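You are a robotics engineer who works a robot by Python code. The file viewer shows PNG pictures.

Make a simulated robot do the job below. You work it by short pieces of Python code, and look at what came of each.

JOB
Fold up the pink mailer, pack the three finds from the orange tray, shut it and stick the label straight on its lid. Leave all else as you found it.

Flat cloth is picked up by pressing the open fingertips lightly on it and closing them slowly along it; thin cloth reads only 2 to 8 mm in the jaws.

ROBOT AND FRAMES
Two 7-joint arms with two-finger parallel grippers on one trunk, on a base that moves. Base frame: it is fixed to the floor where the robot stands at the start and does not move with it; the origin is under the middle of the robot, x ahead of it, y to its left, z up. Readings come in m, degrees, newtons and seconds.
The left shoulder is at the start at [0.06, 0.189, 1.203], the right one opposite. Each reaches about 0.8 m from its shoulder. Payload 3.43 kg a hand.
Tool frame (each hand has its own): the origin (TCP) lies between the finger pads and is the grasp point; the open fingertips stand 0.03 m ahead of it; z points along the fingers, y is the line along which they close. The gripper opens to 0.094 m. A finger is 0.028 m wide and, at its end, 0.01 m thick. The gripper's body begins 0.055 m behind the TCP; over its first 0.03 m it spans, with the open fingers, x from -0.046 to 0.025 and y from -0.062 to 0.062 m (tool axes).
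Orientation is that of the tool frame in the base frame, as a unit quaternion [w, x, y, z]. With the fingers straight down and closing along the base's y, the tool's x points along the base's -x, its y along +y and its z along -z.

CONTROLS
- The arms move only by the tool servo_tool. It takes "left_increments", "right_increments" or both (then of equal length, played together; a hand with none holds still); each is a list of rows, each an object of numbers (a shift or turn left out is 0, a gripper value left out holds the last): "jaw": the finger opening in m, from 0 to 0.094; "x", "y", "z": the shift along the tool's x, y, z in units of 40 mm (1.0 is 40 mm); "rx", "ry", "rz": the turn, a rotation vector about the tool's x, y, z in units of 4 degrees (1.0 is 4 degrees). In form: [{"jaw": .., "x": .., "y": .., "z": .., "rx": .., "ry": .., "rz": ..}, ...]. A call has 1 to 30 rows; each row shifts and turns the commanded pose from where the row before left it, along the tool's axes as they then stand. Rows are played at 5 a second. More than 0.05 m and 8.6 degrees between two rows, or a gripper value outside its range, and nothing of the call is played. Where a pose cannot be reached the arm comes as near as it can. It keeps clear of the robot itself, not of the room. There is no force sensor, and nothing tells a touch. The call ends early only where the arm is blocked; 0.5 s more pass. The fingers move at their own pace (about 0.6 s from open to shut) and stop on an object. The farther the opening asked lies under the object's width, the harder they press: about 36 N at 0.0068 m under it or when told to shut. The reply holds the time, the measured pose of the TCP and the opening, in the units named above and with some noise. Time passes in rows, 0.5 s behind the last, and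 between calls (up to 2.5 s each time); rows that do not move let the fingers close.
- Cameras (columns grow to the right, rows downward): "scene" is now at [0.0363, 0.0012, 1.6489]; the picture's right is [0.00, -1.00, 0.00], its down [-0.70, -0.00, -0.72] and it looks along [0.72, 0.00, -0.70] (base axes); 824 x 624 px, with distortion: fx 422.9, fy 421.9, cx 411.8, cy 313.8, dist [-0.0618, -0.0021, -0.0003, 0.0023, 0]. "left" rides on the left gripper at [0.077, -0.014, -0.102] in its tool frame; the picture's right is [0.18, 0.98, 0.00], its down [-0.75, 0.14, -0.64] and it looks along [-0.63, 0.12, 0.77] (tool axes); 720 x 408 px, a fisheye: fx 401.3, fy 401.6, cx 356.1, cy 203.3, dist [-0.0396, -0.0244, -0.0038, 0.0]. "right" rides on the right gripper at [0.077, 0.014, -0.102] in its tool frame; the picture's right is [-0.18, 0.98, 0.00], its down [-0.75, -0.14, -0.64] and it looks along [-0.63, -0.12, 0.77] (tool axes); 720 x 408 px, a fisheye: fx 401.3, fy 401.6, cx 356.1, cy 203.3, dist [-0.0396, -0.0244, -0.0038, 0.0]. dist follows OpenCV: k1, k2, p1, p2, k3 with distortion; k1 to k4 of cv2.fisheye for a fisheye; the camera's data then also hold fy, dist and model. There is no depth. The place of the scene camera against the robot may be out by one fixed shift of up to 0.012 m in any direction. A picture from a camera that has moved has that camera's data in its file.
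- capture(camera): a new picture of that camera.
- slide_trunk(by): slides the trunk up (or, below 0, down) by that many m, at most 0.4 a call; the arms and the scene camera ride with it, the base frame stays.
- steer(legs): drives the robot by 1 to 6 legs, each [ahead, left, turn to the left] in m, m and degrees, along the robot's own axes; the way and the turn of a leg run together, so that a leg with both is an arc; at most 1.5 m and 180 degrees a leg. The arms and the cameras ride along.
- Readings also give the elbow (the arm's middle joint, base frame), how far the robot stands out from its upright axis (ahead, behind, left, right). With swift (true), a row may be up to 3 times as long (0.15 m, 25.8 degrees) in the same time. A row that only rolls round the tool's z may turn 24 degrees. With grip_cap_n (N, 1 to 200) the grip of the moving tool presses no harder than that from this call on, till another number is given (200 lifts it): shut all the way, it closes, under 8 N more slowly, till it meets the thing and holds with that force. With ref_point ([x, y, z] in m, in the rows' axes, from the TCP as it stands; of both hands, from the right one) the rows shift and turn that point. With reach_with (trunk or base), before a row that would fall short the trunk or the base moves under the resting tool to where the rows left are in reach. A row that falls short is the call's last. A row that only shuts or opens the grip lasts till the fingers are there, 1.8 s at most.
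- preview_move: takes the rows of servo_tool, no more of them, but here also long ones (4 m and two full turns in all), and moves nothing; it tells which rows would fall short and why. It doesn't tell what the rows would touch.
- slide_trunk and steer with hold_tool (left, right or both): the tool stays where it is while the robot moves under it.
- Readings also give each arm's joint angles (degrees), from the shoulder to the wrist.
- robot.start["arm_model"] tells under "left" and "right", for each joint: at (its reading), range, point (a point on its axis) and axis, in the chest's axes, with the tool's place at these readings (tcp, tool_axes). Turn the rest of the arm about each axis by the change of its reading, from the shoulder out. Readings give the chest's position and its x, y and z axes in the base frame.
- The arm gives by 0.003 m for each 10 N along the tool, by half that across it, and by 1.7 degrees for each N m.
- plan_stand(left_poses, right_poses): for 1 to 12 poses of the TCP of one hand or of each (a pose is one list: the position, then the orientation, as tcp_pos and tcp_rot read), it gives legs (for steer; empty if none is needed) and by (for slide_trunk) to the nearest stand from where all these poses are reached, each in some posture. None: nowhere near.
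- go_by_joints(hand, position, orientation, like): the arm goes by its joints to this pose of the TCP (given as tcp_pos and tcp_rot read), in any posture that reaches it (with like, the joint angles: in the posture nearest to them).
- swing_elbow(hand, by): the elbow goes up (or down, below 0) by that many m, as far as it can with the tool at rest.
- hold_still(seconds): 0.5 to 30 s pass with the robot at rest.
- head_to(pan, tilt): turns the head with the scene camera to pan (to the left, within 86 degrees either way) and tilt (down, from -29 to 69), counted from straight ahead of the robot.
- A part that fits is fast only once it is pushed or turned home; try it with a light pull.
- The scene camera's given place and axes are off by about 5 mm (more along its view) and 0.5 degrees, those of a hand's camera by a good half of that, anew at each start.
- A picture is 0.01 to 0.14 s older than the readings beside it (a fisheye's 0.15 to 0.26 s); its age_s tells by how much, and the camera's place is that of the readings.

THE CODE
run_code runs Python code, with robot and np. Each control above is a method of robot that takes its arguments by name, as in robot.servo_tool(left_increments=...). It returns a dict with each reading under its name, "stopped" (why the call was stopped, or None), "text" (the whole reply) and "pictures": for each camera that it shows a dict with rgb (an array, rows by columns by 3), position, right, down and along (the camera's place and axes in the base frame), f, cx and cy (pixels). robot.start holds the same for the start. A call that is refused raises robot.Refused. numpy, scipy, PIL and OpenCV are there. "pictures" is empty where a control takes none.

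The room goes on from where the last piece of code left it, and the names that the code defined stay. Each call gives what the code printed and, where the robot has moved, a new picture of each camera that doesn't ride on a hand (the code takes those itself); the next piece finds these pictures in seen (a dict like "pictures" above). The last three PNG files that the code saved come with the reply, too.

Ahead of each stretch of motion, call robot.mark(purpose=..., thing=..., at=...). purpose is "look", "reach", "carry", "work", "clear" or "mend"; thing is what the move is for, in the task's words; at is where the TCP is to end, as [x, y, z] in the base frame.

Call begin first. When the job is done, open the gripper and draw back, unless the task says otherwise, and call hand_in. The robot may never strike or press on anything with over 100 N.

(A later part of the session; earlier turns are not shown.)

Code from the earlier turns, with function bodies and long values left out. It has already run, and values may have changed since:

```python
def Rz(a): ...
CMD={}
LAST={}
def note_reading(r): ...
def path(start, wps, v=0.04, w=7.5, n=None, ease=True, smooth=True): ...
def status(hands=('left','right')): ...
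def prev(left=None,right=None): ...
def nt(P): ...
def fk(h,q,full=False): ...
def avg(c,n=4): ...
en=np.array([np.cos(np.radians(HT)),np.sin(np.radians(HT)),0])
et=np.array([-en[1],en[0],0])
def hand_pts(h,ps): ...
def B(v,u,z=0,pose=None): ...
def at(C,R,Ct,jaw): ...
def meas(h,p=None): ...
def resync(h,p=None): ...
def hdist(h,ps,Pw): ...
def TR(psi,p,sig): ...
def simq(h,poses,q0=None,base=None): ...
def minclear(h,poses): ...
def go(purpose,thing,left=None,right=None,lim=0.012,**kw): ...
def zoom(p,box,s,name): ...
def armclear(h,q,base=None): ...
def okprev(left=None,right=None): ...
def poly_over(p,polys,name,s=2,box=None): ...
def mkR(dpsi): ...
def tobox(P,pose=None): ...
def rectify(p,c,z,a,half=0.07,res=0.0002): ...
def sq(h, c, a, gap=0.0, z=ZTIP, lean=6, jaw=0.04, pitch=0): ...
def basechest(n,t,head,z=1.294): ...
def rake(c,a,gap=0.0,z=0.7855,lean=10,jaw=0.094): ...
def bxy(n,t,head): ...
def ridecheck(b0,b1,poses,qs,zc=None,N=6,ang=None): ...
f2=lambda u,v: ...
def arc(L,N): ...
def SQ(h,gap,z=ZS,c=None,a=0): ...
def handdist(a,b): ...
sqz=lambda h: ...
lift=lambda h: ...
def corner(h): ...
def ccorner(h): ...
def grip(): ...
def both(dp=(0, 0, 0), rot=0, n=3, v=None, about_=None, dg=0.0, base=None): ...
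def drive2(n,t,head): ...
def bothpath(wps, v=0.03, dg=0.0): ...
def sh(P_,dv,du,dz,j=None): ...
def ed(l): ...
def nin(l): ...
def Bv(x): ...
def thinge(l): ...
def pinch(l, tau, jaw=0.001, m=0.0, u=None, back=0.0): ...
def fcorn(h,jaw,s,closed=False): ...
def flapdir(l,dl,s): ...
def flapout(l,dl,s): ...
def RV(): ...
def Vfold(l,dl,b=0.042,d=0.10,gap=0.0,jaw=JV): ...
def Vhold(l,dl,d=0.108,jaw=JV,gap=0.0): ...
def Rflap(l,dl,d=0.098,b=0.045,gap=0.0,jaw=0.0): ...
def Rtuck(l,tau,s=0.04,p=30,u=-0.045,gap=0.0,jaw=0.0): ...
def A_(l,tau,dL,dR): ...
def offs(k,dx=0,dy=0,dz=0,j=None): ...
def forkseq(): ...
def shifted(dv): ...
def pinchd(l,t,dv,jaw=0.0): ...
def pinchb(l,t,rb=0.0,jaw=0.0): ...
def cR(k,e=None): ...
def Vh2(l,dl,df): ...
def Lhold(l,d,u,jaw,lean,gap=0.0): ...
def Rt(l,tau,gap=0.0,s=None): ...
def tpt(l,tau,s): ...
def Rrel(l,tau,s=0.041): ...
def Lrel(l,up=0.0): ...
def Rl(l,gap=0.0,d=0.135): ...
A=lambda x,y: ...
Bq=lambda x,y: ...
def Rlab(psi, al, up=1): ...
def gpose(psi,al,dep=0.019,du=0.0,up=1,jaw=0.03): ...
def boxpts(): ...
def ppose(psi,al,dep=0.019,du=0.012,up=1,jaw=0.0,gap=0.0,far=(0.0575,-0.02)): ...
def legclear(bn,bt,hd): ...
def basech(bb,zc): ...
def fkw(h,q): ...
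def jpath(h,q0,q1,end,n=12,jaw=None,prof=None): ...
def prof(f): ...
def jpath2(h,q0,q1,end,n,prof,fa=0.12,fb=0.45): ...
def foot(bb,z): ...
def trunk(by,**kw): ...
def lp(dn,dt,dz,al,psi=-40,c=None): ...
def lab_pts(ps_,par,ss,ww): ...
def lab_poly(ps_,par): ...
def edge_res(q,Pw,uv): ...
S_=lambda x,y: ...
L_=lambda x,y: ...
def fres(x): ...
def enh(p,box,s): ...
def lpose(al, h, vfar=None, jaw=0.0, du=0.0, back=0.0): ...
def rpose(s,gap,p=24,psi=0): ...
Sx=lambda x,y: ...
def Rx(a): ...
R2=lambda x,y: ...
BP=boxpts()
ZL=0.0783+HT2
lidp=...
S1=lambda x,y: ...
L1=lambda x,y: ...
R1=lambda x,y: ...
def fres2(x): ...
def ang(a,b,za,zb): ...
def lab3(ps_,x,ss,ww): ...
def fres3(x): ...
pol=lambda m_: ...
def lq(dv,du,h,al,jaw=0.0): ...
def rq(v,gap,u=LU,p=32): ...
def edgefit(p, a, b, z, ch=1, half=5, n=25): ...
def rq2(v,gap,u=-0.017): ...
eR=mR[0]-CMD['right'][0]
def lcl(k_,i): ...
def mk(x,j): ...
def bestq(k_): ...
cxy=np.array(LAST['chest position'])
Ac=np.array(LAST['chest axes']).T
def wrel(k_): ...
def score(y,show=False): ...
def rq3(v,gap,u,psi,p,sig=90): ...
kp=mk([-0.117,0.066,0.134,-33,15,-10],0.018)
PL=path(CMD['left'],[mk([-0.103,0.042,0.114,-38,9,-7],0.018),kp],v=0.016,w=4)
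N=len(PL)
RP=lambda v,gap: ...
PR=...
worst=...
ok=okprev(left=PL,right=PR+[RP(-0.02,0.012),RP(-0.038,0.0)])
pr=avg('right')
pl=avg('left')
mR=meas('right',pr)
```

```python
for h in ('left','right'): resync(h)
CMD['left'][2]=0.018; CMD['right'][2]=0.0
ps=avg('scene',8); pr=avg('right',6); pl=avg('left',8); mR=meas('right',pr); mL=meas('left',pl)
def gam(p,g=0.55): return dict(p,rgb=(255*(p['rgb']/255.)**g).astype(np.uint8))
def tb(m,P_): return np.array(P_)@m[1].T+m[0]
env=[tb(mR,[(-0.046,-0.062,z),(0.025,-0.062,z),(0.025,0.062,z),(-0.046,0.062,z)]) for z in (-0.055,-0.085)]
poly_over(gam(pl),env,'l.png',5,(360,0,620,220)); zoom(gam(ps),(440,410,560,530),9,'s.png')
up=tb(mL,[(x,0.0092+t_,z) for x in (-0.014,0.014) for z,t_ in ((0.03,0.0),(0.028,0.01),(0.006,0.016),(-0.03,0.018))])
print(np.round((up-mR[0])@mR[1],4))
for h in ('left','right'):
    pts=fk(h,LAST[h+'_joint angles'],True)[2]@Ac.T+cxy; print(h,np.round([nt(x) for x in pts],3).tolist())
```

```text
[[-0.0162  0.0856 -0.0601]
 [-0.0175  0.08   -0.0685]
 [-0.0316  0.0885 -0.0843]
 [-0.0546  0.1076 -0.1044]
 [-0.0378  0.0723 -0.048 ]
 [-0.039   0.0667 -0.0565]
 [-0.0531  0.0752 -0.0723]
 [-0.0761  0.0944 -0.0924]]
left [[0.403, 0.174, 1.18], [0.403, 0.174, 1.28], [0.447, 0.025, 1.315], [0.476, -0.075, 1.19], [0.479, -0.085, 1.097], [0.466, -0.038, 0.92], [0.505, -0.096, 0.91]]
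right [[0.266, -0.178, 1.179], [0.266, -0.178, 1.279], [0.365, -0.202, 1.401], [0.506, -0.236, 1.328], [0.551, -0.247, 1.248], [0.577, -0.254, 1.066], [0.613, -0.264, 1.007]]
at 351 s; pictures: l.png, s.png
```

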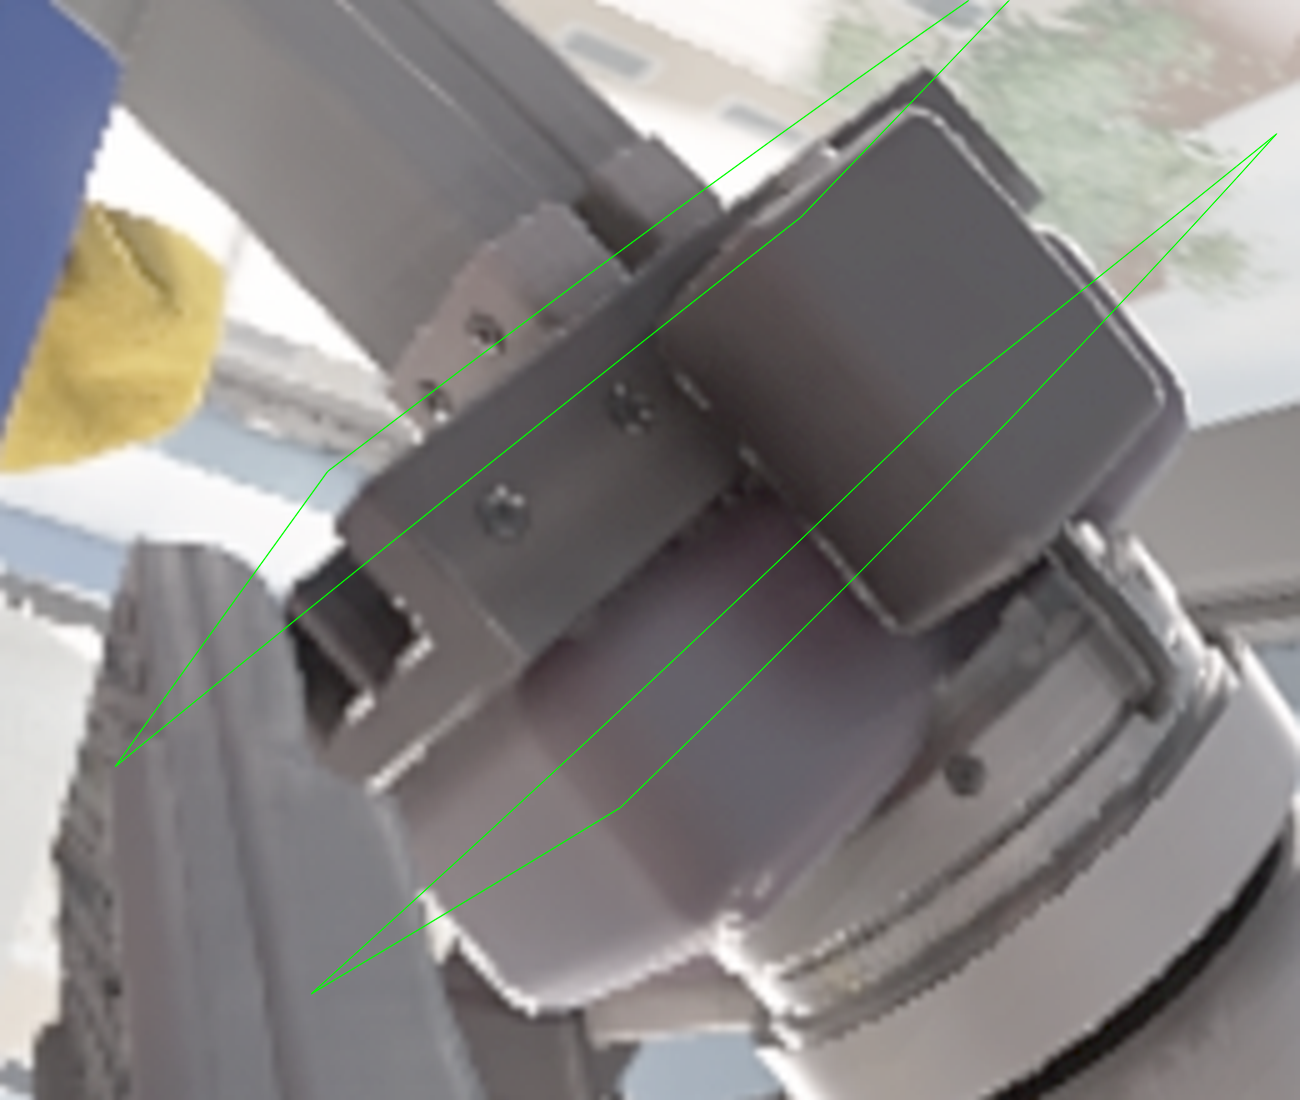

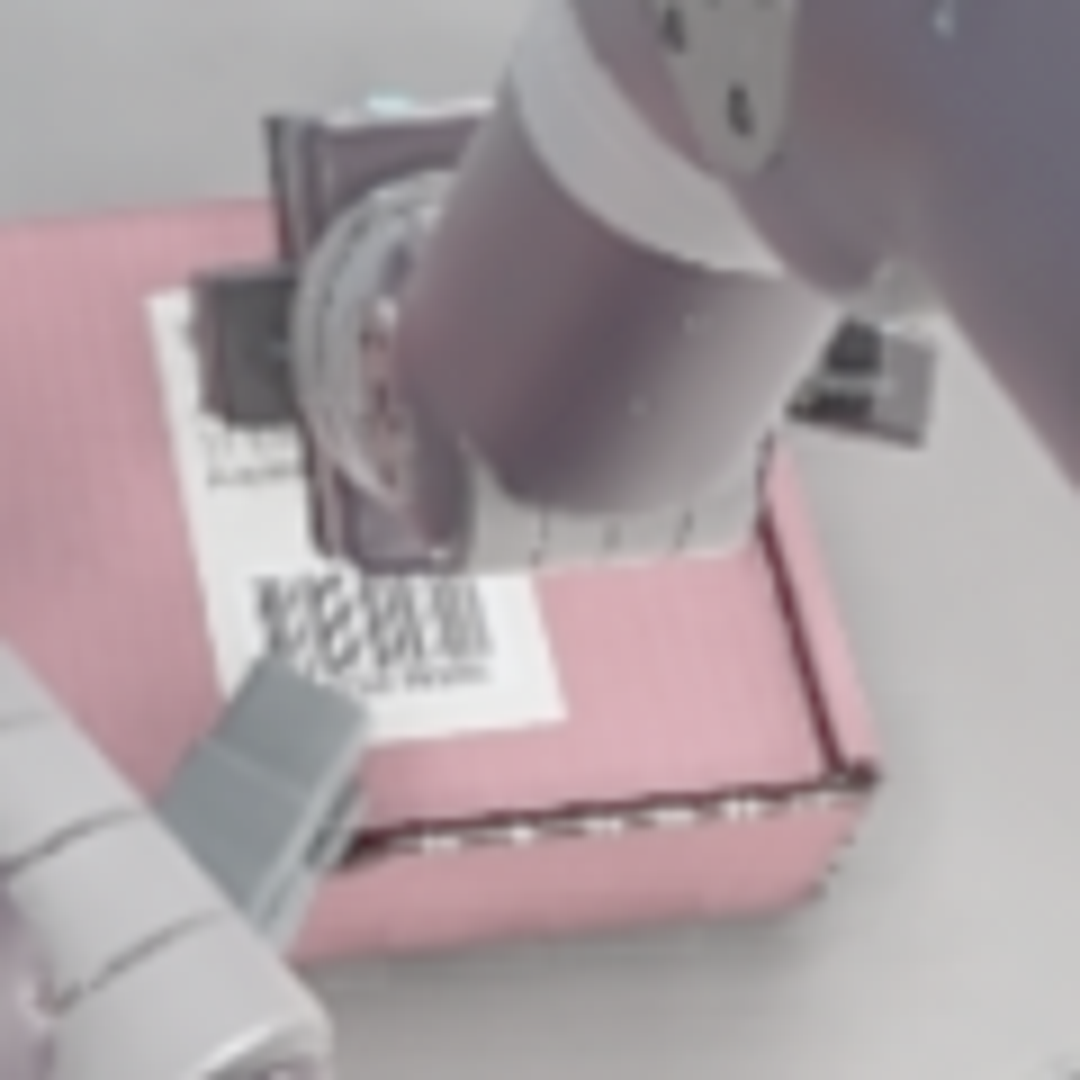

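```python
k0=CMD['right']
PR=[(k0[0]+np.array([0,0,z]),k0[1],0.0) for z in (0.004,0.009,0.013)]
r=go('clear','label',right=PR)
ps=avg('scene'); pr=avg('right'); pl=avg('left'); mR=meas('right',pr)
print('right tip',np.round(tobox(mR[0]+mR[1]@np.array([0,0.009,0.03]))-[0,0,ZL],4),LAST['chest position'])
poly_over(pr,[lidp],'r.png',2); poly_over(pl,[lidp],'l.png',2)
```

```text
every row is in reach
STOPPED stopped in row 1 (left hand): the arm was blocked (arm near the robot's body); the commanded pose is now the measured one
clock: 351.7
left_tcp_pos: [0.615, 0.0514, 0.8902]
left_tcp_rot: [0.592, 0.636, 0.403, 0.287]
left_opening: 0.0184
left_joint angles: [-52.4, 77.3, 50.5, 67.4, 17.6, -96.8, -78.9]
left_elbow: [0.4656, 0.1299, 1.191]
right_tcp_pos: [0.7391, 0.0246, 0.8898]
right_tcp_rot: [-0.21, 0.727, -0.628, 0.18]
right_opening: 0.0
right_joint angles: [-7.6, 39.9, 64.5, 67.3, 2.8, -23.9, -90.7]
right_elbow: [0.5611, -0.0051, 1.3296]
right joints allow a turn about the tool's z of: [260.0, -80.0]
trunk travel left (down, up): [-0.851, 0.139]
robot x, y, heading: [0.2447, 0.1322, 2.8]
stands out: [0.512, 0.254, 0.28, 0.263]
chest position: [0.2481, 0.1332, 1.2792]
chest axes: [[0.9986, 0.0527, -0.0014], [-0.0527, 0.9986, 0.0008], [0.0015, -0.0007, 1.0]]
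head pan, tilt: [0.2, 44.1]
stopped in row 1 (left hand): the arm was blocked (arm near the robot's body); the commanded pose is now the measured one
t 351.7 rows 3
right pos [0.7391 0.0246 0.8898] err mm [ -0.1   0.2 -13.5] rot err [ 0.1 -0.1 -0.1] jaw 0.0 q [-7.6, 39.9, 64.5, 67.3, 2.8, -23.9, -90.7]
right tip [ 0.0405 -0.0176  0.001 ] [0.2481, 0.1332, 1.2792]
at 352 s; pictures: scene, r.png, l.png
```

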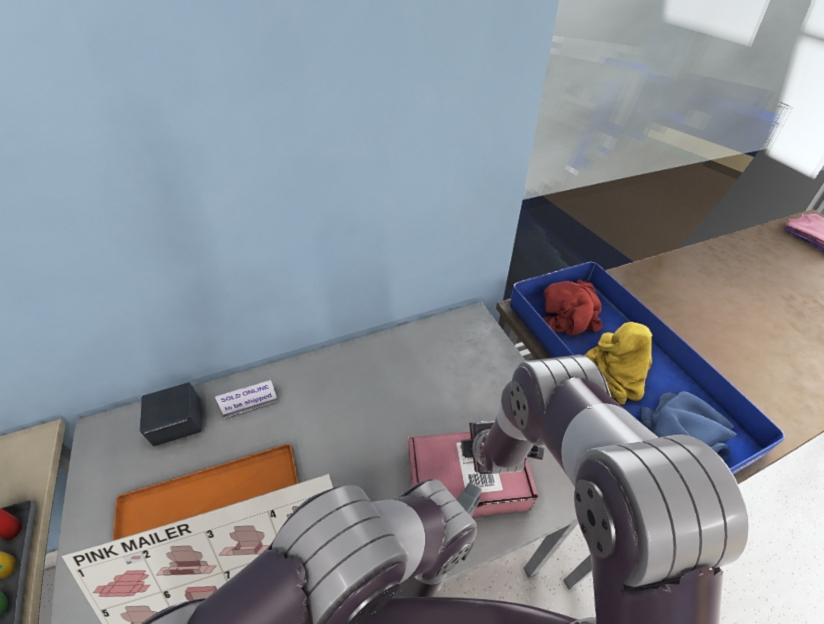

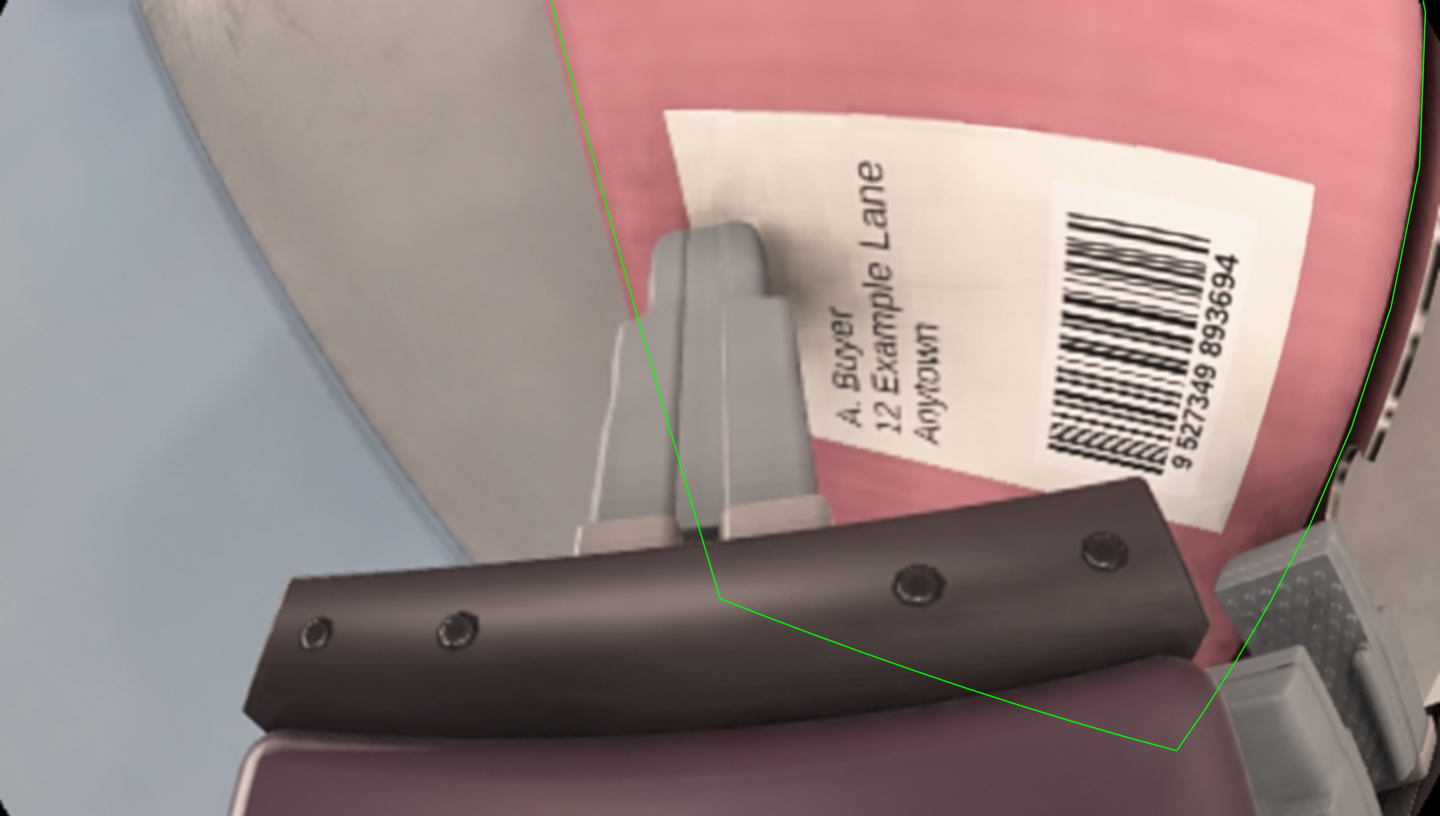

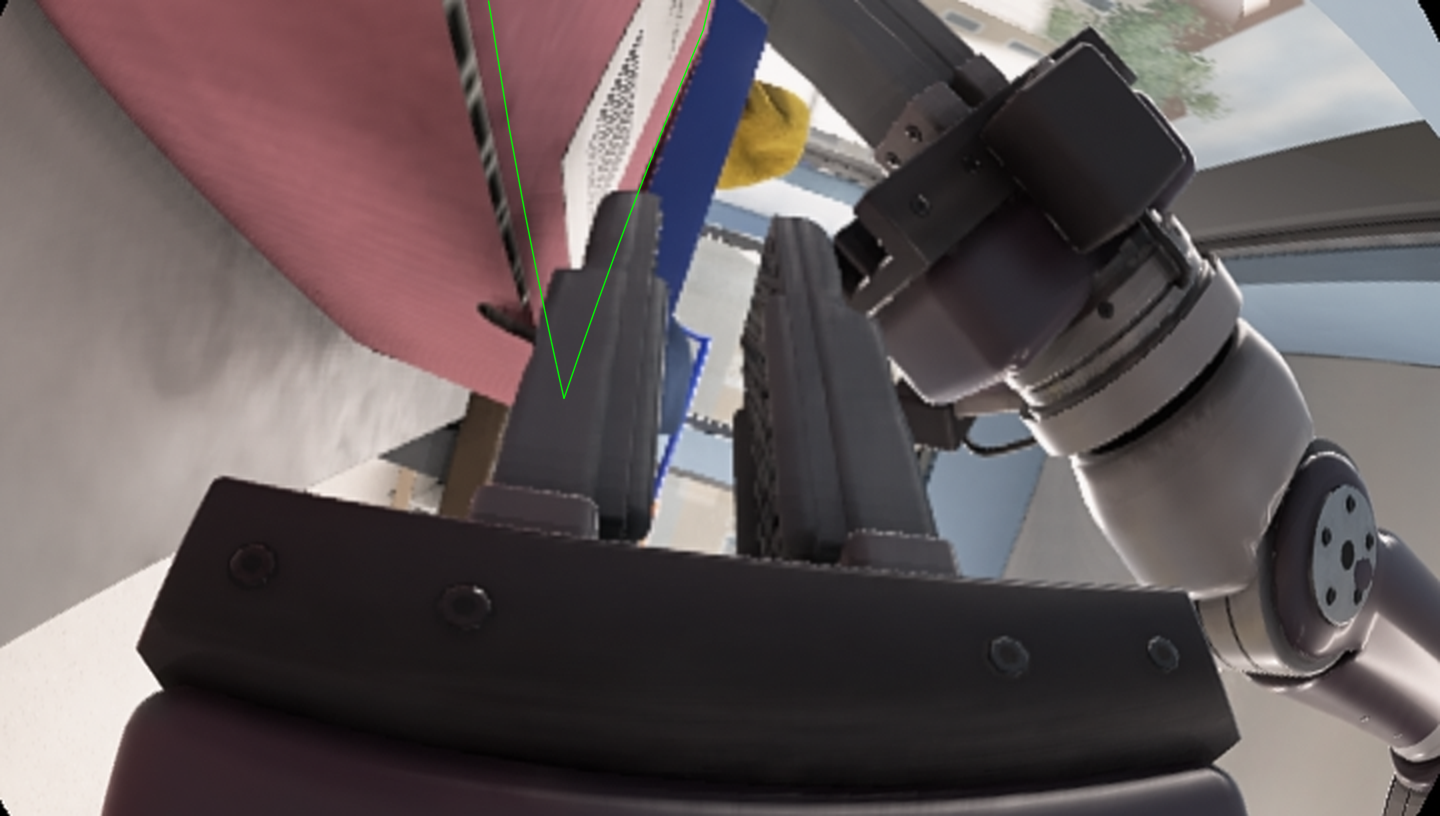

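```python
for h in ('left','right'): resync(h)
CMD['left'][2]=0.018; CMD['right'][2]=0.0
bb=np.array(LAST['robot x, y, heading']); cn=nt(LAST['chest position']); print(cn)
for dn,dt in ((-0.05,-0.02),):
    base=(cn[0]+dn,cn[1]+dt,cn[2],bb[2]+0.2)
    for h in ('left','right'):
        q_=LAST[h+'_joint angles']
        for f in (0.33,0.66,1): q_=simq(h,[CMD[h]],q0=q_,base=(cn[0]+dn*f,cn[1]+dt*f,cn[2],bb[2]+0.2))[0][-1]
        print(h,np.round(q_),round(armclear(h,q_,base)['sheet'],3))
d_=Rz(-bb[2])@(-0.05*en-0.02*et)
robot.mark(purpose='mend',thing='label',at=list(map(float,CMD['right'][0])))
r=robot.steer(legs=[[float(d_[0]),float(d_[1]),0.0]],hold_tool='both'); note_reading(r); print(r['text']); status()
ps=avg('scene'); pr=avg('right'); pl=avg('left'); mR=meas('right',pr)
print('right tip',np.round(tobox(mR[0]+mR[1]@np.array([0,0.009,0.03]))-[0,0,ZL],4))
poly_over(pr,[lidp],'r.png',2); poly_over(pl,[lidp],'l.png',2)
```

```text
[0.2809 0.0191 1.2792]
left [-38.  78.  50.  67.   3. -97. -83.] 0.069
right [-13.  47.  57.  60.  13. -17. -97.] 0.235
clock: 353.3
left_tcp_pos: [0.6169, 0.0525, 0.89]
left_tcp_rot: [0.592, 0.636, 0.403, 0.287]
left_opening: 0.0184
left_joint angles: [-38.4, 77.3, 50.5, 67.3, 3.6, -97.2, -82.6]
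left_elbow: [0.4731, 0.1385, 1.1912]
right_tcp_pos: [0.7416, 0.0247, 0.8898]
right_tcp_rot: [-0.21, 0.727, -0.628, 0.18]
right_opening: 0.0
right_joint angles: [-12.5, 46.6, 57.0, 61.2, 12.8, -17.1, -96.2]
right_elbow: [0.5338, -0.017, 1.3156]
trunk travel left (down, up): [-0.851, 0.139]
robot x, y, heading: [0.2063, 0.0957, 3.2]
stands out: [0.551, 0.245, 0.28, 0.268]
chest position: [0.2124, 0.0955, 1.279]
chest axes: [[0.9986, 0.0527, -0.0012], [-0.0527, 0.9986, 0.0007], [0.0012, -0.0006, 1.0]]
head pan, tilt: [0.2, 44.1]
left pos [0.6169 0.0525 0.89  ] err mm [ 2.5  0.8 -0.1] rot err [-0.  -0.2 -0.1] jaw 0.0184 q [-38.4, 77.3, 50.5, 67.3, 3.6, -97.2, -82.6]
right pos [0.7416 0.0247 0.8898] err mm [ 2.4  0.3 -0.5] rot err [ 0.1 -0.1 -0.1] jaw 0.0 q [-12.5, 46.6, 57.0, 61.2, 12.8, -17.1, -96.2]
right tip [ 0.0413 -0.0185  0.0005]
at 353 s; pictures: scene, r.png, l.png
```

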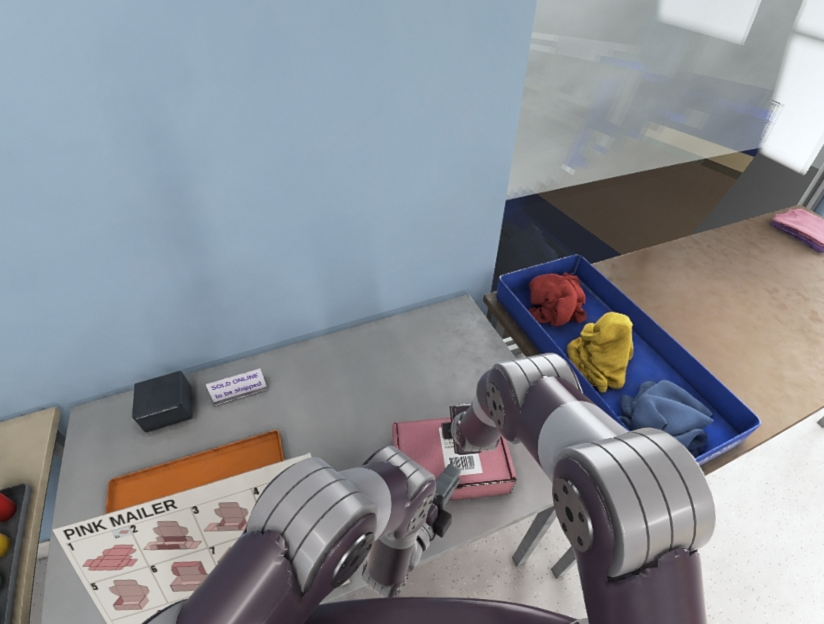

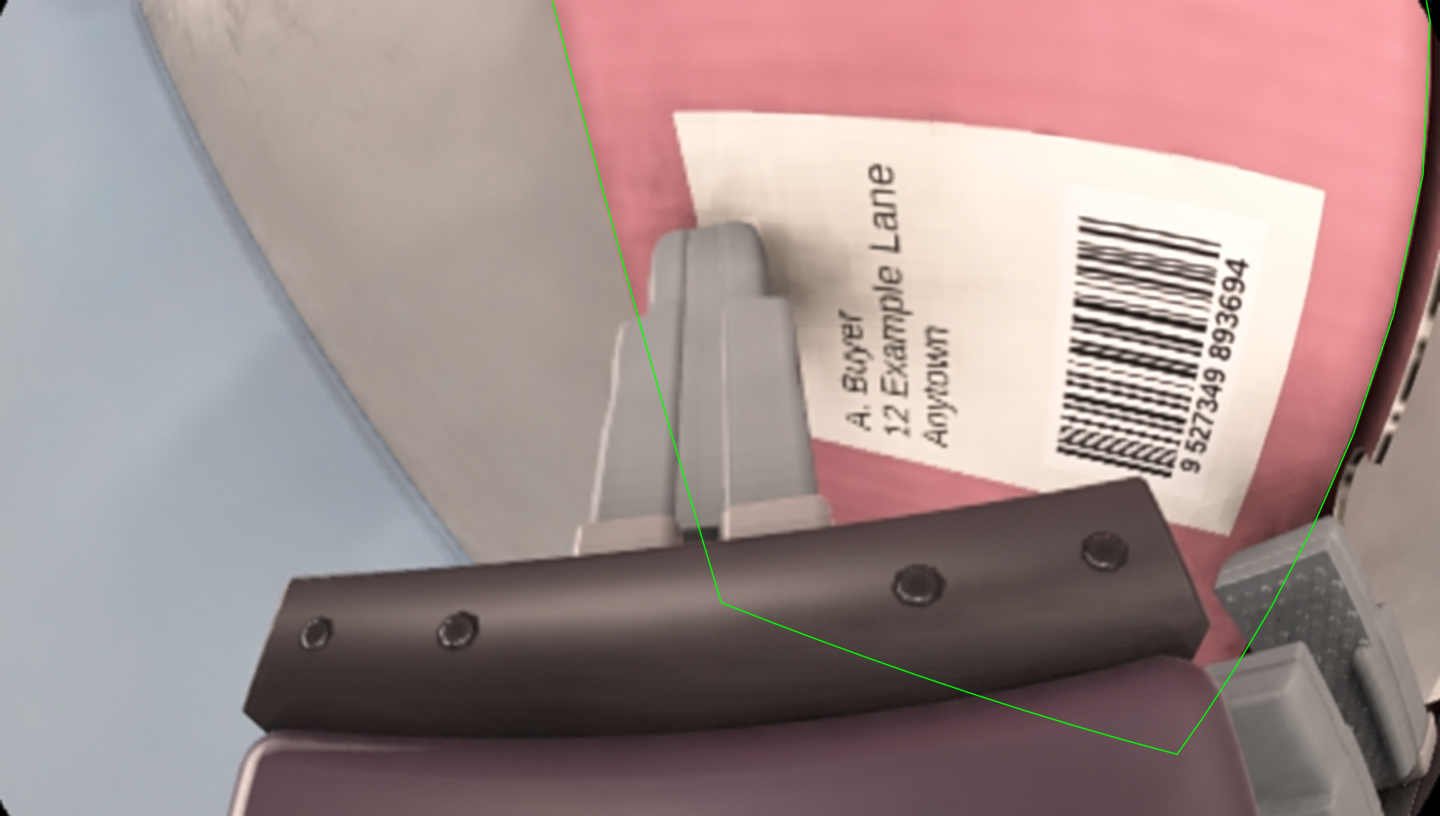

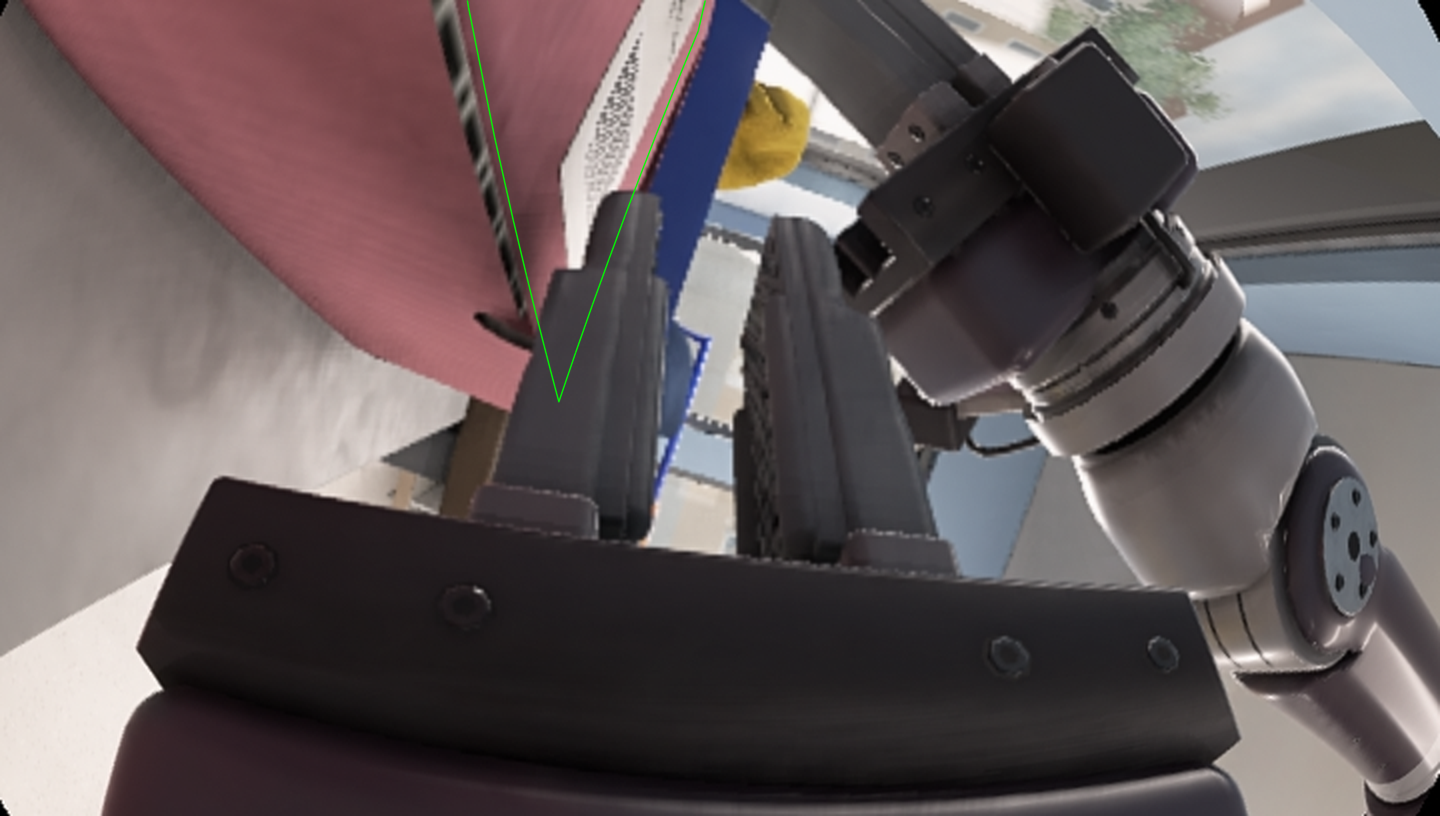

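```python
for h in ('left','right'): resync(h)
CMD['left'][2]=0.018; CMD['right'][2]=0.0
mR=meas('right'); eR=mR[0]-CMD['right'][0]; print(np.round(eR*1000,1))
park=mk([-0.142,0.115,0.20,-34,30,-15],0.06)
PL=path(CMD['left'],[mk([-0.103,0.042,0.114,-38,9,-7],0.018),mk([-0.119,0.066,0.136,-36,16,-10],0.022),park],v=0.026,w=5); N=len(PL); print(N)
RP=lambda v,gap:rq3(v,gap,-0.019,10,32,100)
k0=CMD['right']; k1=(k0[0]+[0,0,0.005],k0[1],0.0)
PR=[k1]+path(k1,[rq3(0.036,0.014,-0.018,2,32,92),RP(0.001,0.010)],n=N-1)+[RP(0.001,gp) for gp in (0.003,-0.0005,-0.0025,-0.0025)]
Q,wst=simq('left',PL); QR,wr=simq('right',PR); worst=9
for i,kr in enumerate(PR):
    j=min(i,N-1); k_=PL[j]
    a1=min(float(hdist('right',kr,hand_pts('left',k_)[0]).min()),float(hdist('left',k_,hand_pts('right',kr)[0]).min())); a2=min(minclear('left',[k_]).values()); worst=min(worst,a1+0.003,a2-0.01)
    print(np.round(tobox(k_[0]),3),np.round(Q[j]).astype(int),'stand',round(a2,3),'box',round(float(hdist('left',k_,BP).min()),3),'R-L',round(a1,3),np.round(QR[i][4:]).astype(int))
ok=okprev(left=PL,right=PR+[RP(-0.02,0.012),RP(-0.038,0.0)]); print(ok)
if ok and worst>0.012 and Q[:,0].min()>-46:
    r=go('work','label',left=PL,right=PR)
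    ps=avg('scene'); pr=avg('right'); pl=avg('left'); mR=meas('right',pr)
    print('right tip',np.round(tobox(mR[0]+mR[1]@np.array([0,0.009,0.03]))-[0,0,ZL],4),LAST['chest position'])
    poly_over(pr,[lidp],'r.png',2); poly_over(pl,[lidp],'l.png',2)
```

```text
[-0.7 -0.6  0.2]
7
[-0.097  0.036  0.112] [-40  76  52  69   6 -99 -81] stand 0.049 box 0.008 R-L 0.014 [ 13 -17 -97]
[-0.11   0.051  0.12 ] [-41  72  55  74   9 -99 -79] stand 0.031 box 0.015 R-L 0.029 [ 11 -17 -96]
[-0.118  0.065  0.135] [-41  65  57  82  10 -98 -76] stand 0.028 box 0.03 R-L 0.028 [  6 -17 -93]
[-0.126  0.079  0.151] [-40  59  59  89   9 -96 -74] stand 0.032 box 0.044 R-L 0.036 [  2 -18 -91]
[-0.133  0.094  0.169] [-38  52  60  97   8 -94 -73] stand 0.034 box 0.061 R-L 0.051 [ -2 -20 -89]
[-0.14   0.108  0.19 ] [-36  45  60 105   6 -91 -72] stand 0.049 box 0.08 R-L 0.068 [ -6 -22 -88]
[-0.142  0.115  0.2  ] [-35  42  59 109   5 -90 -72] stand 0.056 box 0.09 R-L 0.076 [ -7 -22 -88]
[-0.142  0.115  0.2  ] [-35  42  59 109   5 -90 -72] stand 0.056 box 0.09 R-L 0.076 [ -7 -23 -88]
[-0.142  0.115  0.2  ] [-35  42  59 109   5 -90 -72] stand 0.056 box 0.09 R-L 0.075 [ -7 -23 -88]
[-0.142  0.115  0.2  ] [-35  42  59 109   5 -90 -72] stand 0.056 box 0.09 R-L 0.075 [ -7 -23 -88]
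[-0.142  0.115  0.2  ] [-35  42  59 109   5 -90 -72] stand 0.056 box 0.09 R-L 0.075 [ -7 -23 -88]
False
at 353 s; pictures: scene
```

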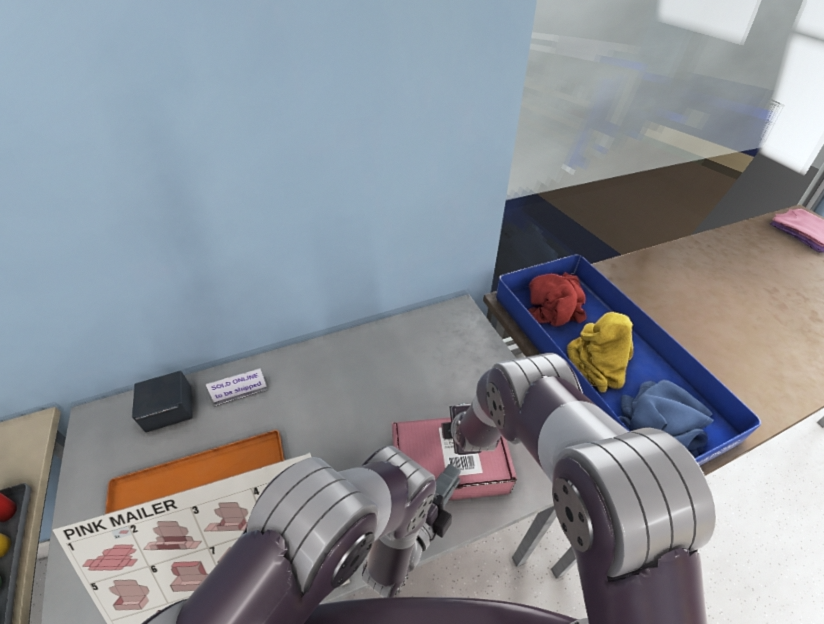

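```python
prev(left=PL,right=PR+[RP(-0.02,0.012),RP(-0.038,0.0)])
cxy=np.array(LAST['chest position']); Ac=np.array(LAST['chest axes']).T
for xl in ([-0.117,0.066,0.134,-33,15,-10],[-0.112,0.080,0.155,-36,20,-18],[-0.105,0.095,0.18,-36,26,-28],[-0.10,0.11,0.21,-36,32,-35]):
    kp=mk(xl,0.03); P_=path(CMD['left'],[mk([-0.103,0.042,0.114,-38,9,-7],0.018),kp],v=0.024,w=5); Q,_=simq('left',P_)
    print(xl,np.round(Q[-1]),'wrist',np.round(wrel(kp),3),'min stand',round(min(min(minclear('left',[k_]).values()) for k_ in P_),3),'R-L',[round(float(hdist('right',RP(v,0),hand_pts('left',kp)[0]).min()),3) for v in (0.001,-0.038)]); prev(left=P_)
```

```text
left hand would fall short: row 6, 7 (row 6: the arm would meet the robot's body; short by 0.01 m and 2.0 degrees; the last pose is in reach with the trunk moved by 0.05 m; with reach_with the robot looks for a place from which the rows are in reach)
[-0.117, 0.066, 0.134, -33, 15, -10] [-43.  66.  57.  81.  15. -98. -74.] wrist [ 0.191  0.062 -0.312] min stand 0.03 R-L [0.026, 0.02]
every row is in reach
[-0.112, 0.08, 0.155, -36, 20, -18] [-36.  58.  58.  89.   5. -95. -70.] wrist [ 0.205  0.083 -0.274] min stand 0.023 R-L [0.04, 0.033]
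every row is in reach
[-0.105, 0.095, 0.18, -36, 26, -28] [-31.  48.  57.  99.  -0. -88. -62.] wrist [ 0.217  0.095 -0.229] min stand 0.021 R-L [0.053, 0.046]
every row is in reach
[-0.1, 0.11, 0.21, -36, 32, -35] [-26.  38.  54. 109.  -4. -79. -57.] wrist [ 0.23   0.105 -0.18 ] min stand 0.021 R-L [0.067, 0.06]
every row is in reach
at 353 s; pictures: scene
```

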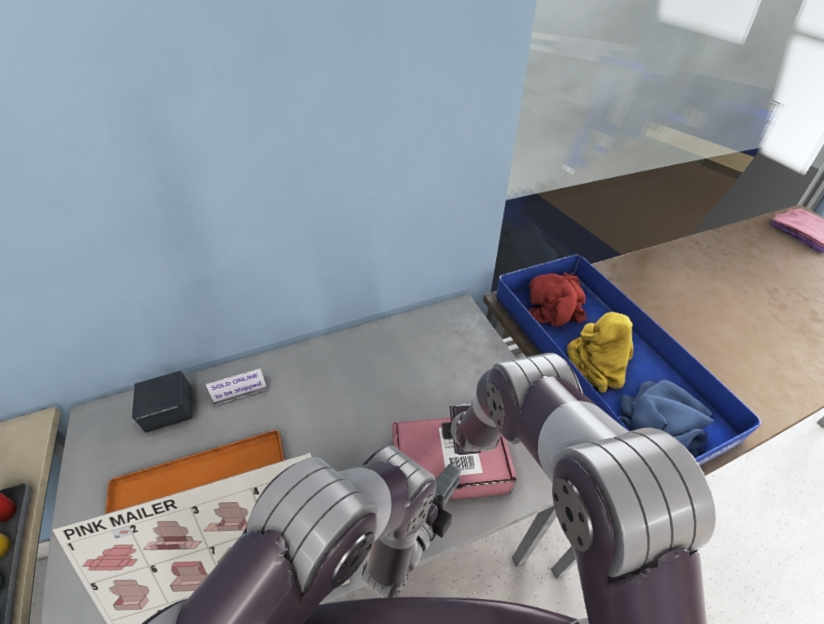

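```python
park=mk([-0.116,0.086,0.165,-32,22,-24],0.03)
PL=path(CMD['left'],[mk([-0.104,0.042,0.114,-38,9,-8],0.018),park],v=0.022,w=5); N=len(PL); print(N)
RP=lambda v,gap:rq3(v,gap,-0.019,15,32,105)
k0=tuple(CMD['right']); k1=(k0[0]+[0,0,0.005],k0[1],0.0)
PR=[k0,k1]+path(k1,[rq3(0.036,0.014,-0.018,3,32,93),RP(0.001,0.010)],n=N-1)+[RP(0.001,gp) for gp in (0.003,-0.0005,-0.0025,-0.0025)]
Q,wst=simq('left',PL); QR,wr=simq('right',PR); worst=9
for i,kr in enumerate(PR):
    j=min(i,N-1); k_=PL[j]
    a1=min(float(hdist('right',kr,hand_pts('left',k_)[0]).min()),float(hdist('left',k_,hand_pts('right',kr)[0]).min())); a2=min(minclear('left',[k_]).values()); worst=min(worst,a1,a2-0.012)
    print(np.round(tobox(k_[0]),3),np.round(Q[j]).astype(int),'stand',round(a2,3),'box',round(float(hdist('left',k_,BP).min()),3),'R-L',round(a1,3),np.round(QR[i][4:]).astype(int))
ok=okprev(left=PL,right=PR+[RP(-0.02,0.012),RP(-0.038,0.0)]); print(ok,worst)
if ok and worst>0.012:
    r=go('work','label',left=PL,right=PR)
    ps=avg('scene'); pr=avg('right'); pl=avg('left'); mR=meas('right',pr)
    print('right tip',np.round(tobox(mR[0]+mR[1]@np.array([0,0.009,0.03]))-[0,0,ZL],4),LAST['chest position'])
    poly_over(pr,[lidp],'r.png',2); poly_over(pl,[lidp],'l.png',2)
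```

```text
7
[-0.096  0.035  0.112] [-39  77  52  69   6 -99 -81] stand 0.05 box 0.008 R-L 0.013 [ 13 -17 -97]
[-0.106  0.046  0.116] [-41  74  54  72   9 -99 -78] stand 0.037 box 0.011 R-L 0.025 [ 13 -17 -97]
[-0.111  0.056  0.123] [-41  71  55  76  10 -99 -73] stand 0.029 box 0.016 R-L 0.03 [ 10 -17 -95]
[-0.114  0.066  0.132] [-41  66  57  80  12 -98 -69] stand 0.029 box 0.024 R-L 0.027 [  2 -17 -91]
[-0.116  0.074  0.144] [-41  62  58  85  12 -96 -65] stand 0.037 box 0.034 R-L 0.036 [ -4 -18 -88]
[-0.116  0.083  0.158] [-40  56  58  90  12 -94 -62] stand 0.036 box 0.046 R-L 0.048 [-10 -20 -86]
[-0.116  0.086  0.165] [-39  54  58  93  12 -93 -61] stand 0.036 box 0.052 R-L 0.053 [-15 -22 -85]
[-0.116  0.086  0.165] [-39  54  58  93  12 -93 -61] stand 0.036 box 0.052 R-L 0.054 [-17 -23 -85]
[-0.116  0.086  0.165] [-39  54  58  93  12 -93 -61] stand 0.036 box 0.052 R-L 0.054 [-17 -23 -85]
[-0.116  0.086  0.165] [-39  54  58  93  12 -93 -61] stand 0.036 box 0.052 R-L 0.054 [-16 -23 -85]
[-0.116  0.086  0.165] [-39  54  58  93  12 -93 -61] stand 0.036 box 0.052 R-L 0.054 [-16 -23 -85]
[-0.116  0.086  0.165] [-39  54  58  93  12 -93 -61] stand 0.036 box 0.052 R-L 0.054 [-16 -23 -85]
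True 0.012837069256421864
every row is in reach
t 356.4 rows 12
left pos [0.5773 0.105  0.9476] err mm [-0.4 -0.4  2.6] rot err [0.2 0.2 0.1] jaw 0.0297 q [-40.0, 52.8, 58.8, 93.7, 12.4, -92.3, -60.3]
right pos [0.702  0.0175 0.8897] err mm [0.3 1.7 2.7] rot err [ 0.1 -0.1 -0.1] jaw 0.0 q [-8.3, 41.4, 62.9, 66.9, -15.9, -23.6, -85.5]
right tip [ 0.002  -0.0167 -0.0008] [0.2117, 0.0957, 1.2793]
at 356 s; pictures: scene, r.png, l.png
```

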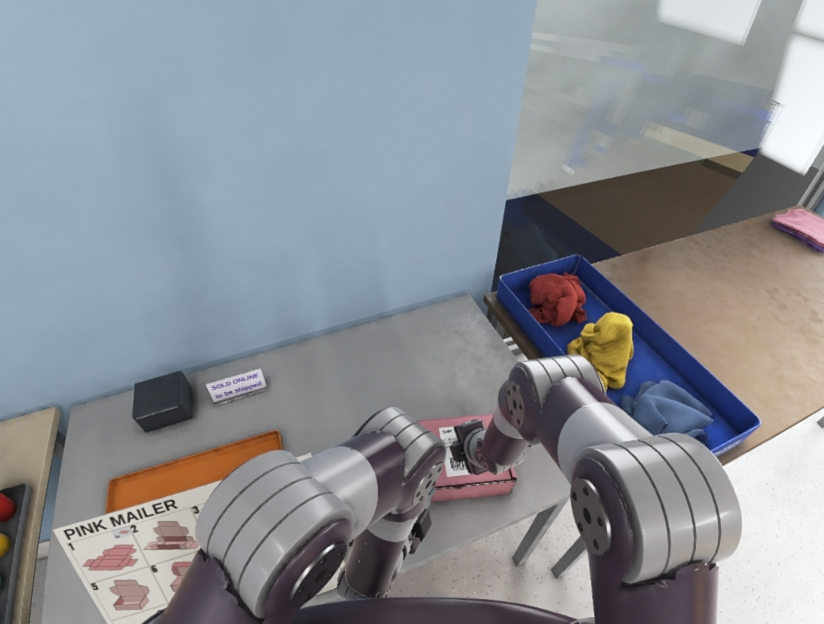

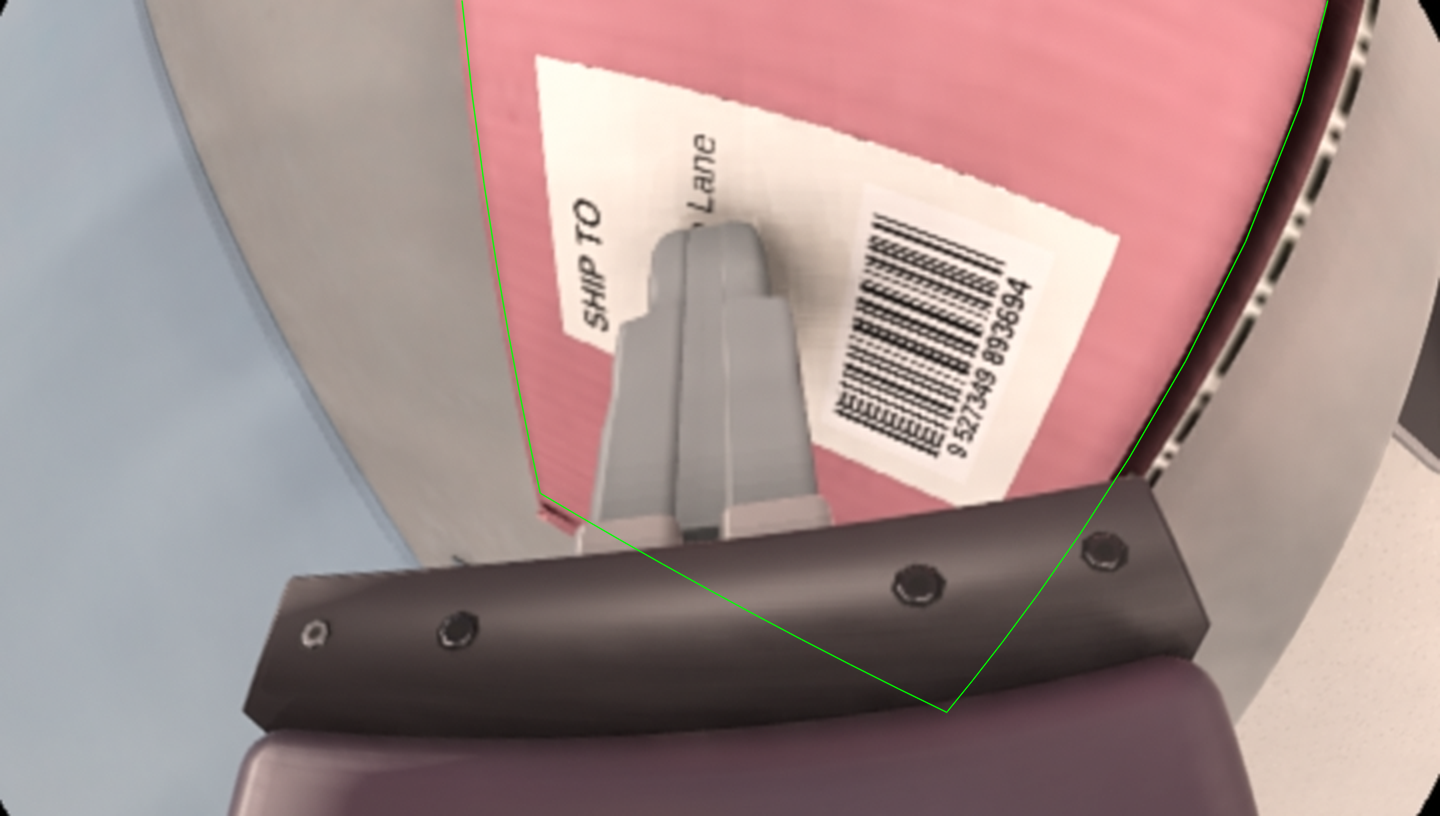

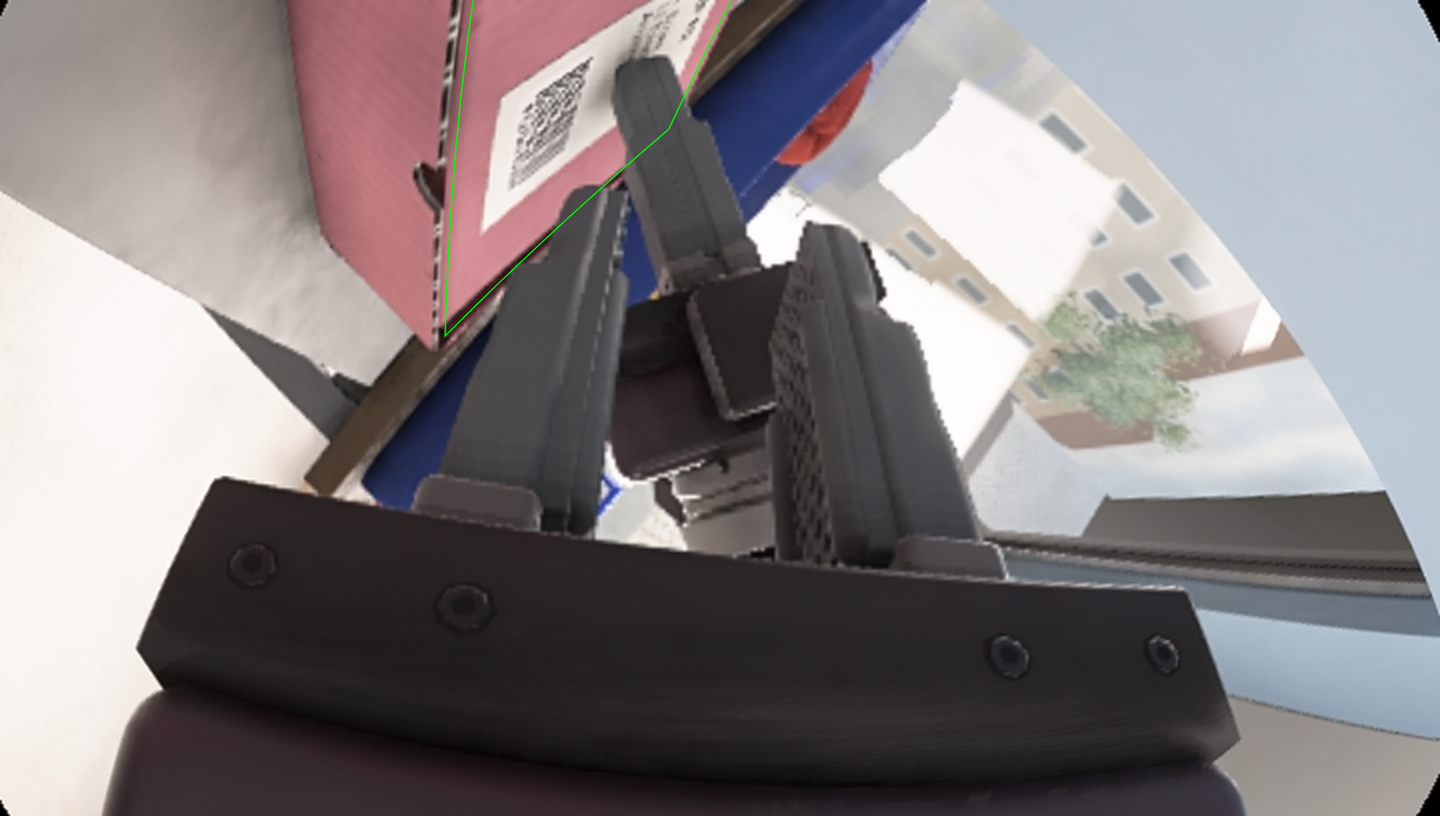

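```python
PR=[RP(0.001,0.005),RP(-0.007,0.011),RP(-0.022,0.013),RP(-0.035,0.010),RP(-0.039,0.004),RP(-0.039,-0.0005),RP(-0.039,-0.0032),RP(-0.039,-0.0032)]
print([round(min(float(hdist('right',kr,hand_pts('left',CMD['left'])[0]).min()),float(hdist('left',CMD['left'],hand_pts('right',kr)[0]).min())),3) for kr in PR])
r=go('work','label',right=PR)
ps=avg('scene'); pr=avg('right'); pl=avg('left'); mR=meas('right',pr)
print('right tip',np.round(tobox(mR[0]+mR[1]@np.array([0,0.009,0.03]))-[0,0,ZL],4),LAST['chest position'])
poly_over(pr,[lidp],'r.png',2); poly_over(pl,[lidp],'l.png',4,(130,0,430,200))
```

```text
[0.054, 0.052, 0.049, 0.046, 0.045, 0.044, 0.044, 0.044]
every row is in reach
t 358.1 rows 8
right pos [0.6639 0.0113 0.8884] err mm [1.8 1.3 2.1] rot err [ 0.2 -0.2 -0.1] jaw 0.0 q [-8.6, 36.8, 68.6, 71.9, -12.3, -29.6, -89.0]
right tip [-0.037  -0.0182 -0.0018] [0.212, 0.0956, 1.2793]
at 358 s; pictures: scene, r.png, l.png
```

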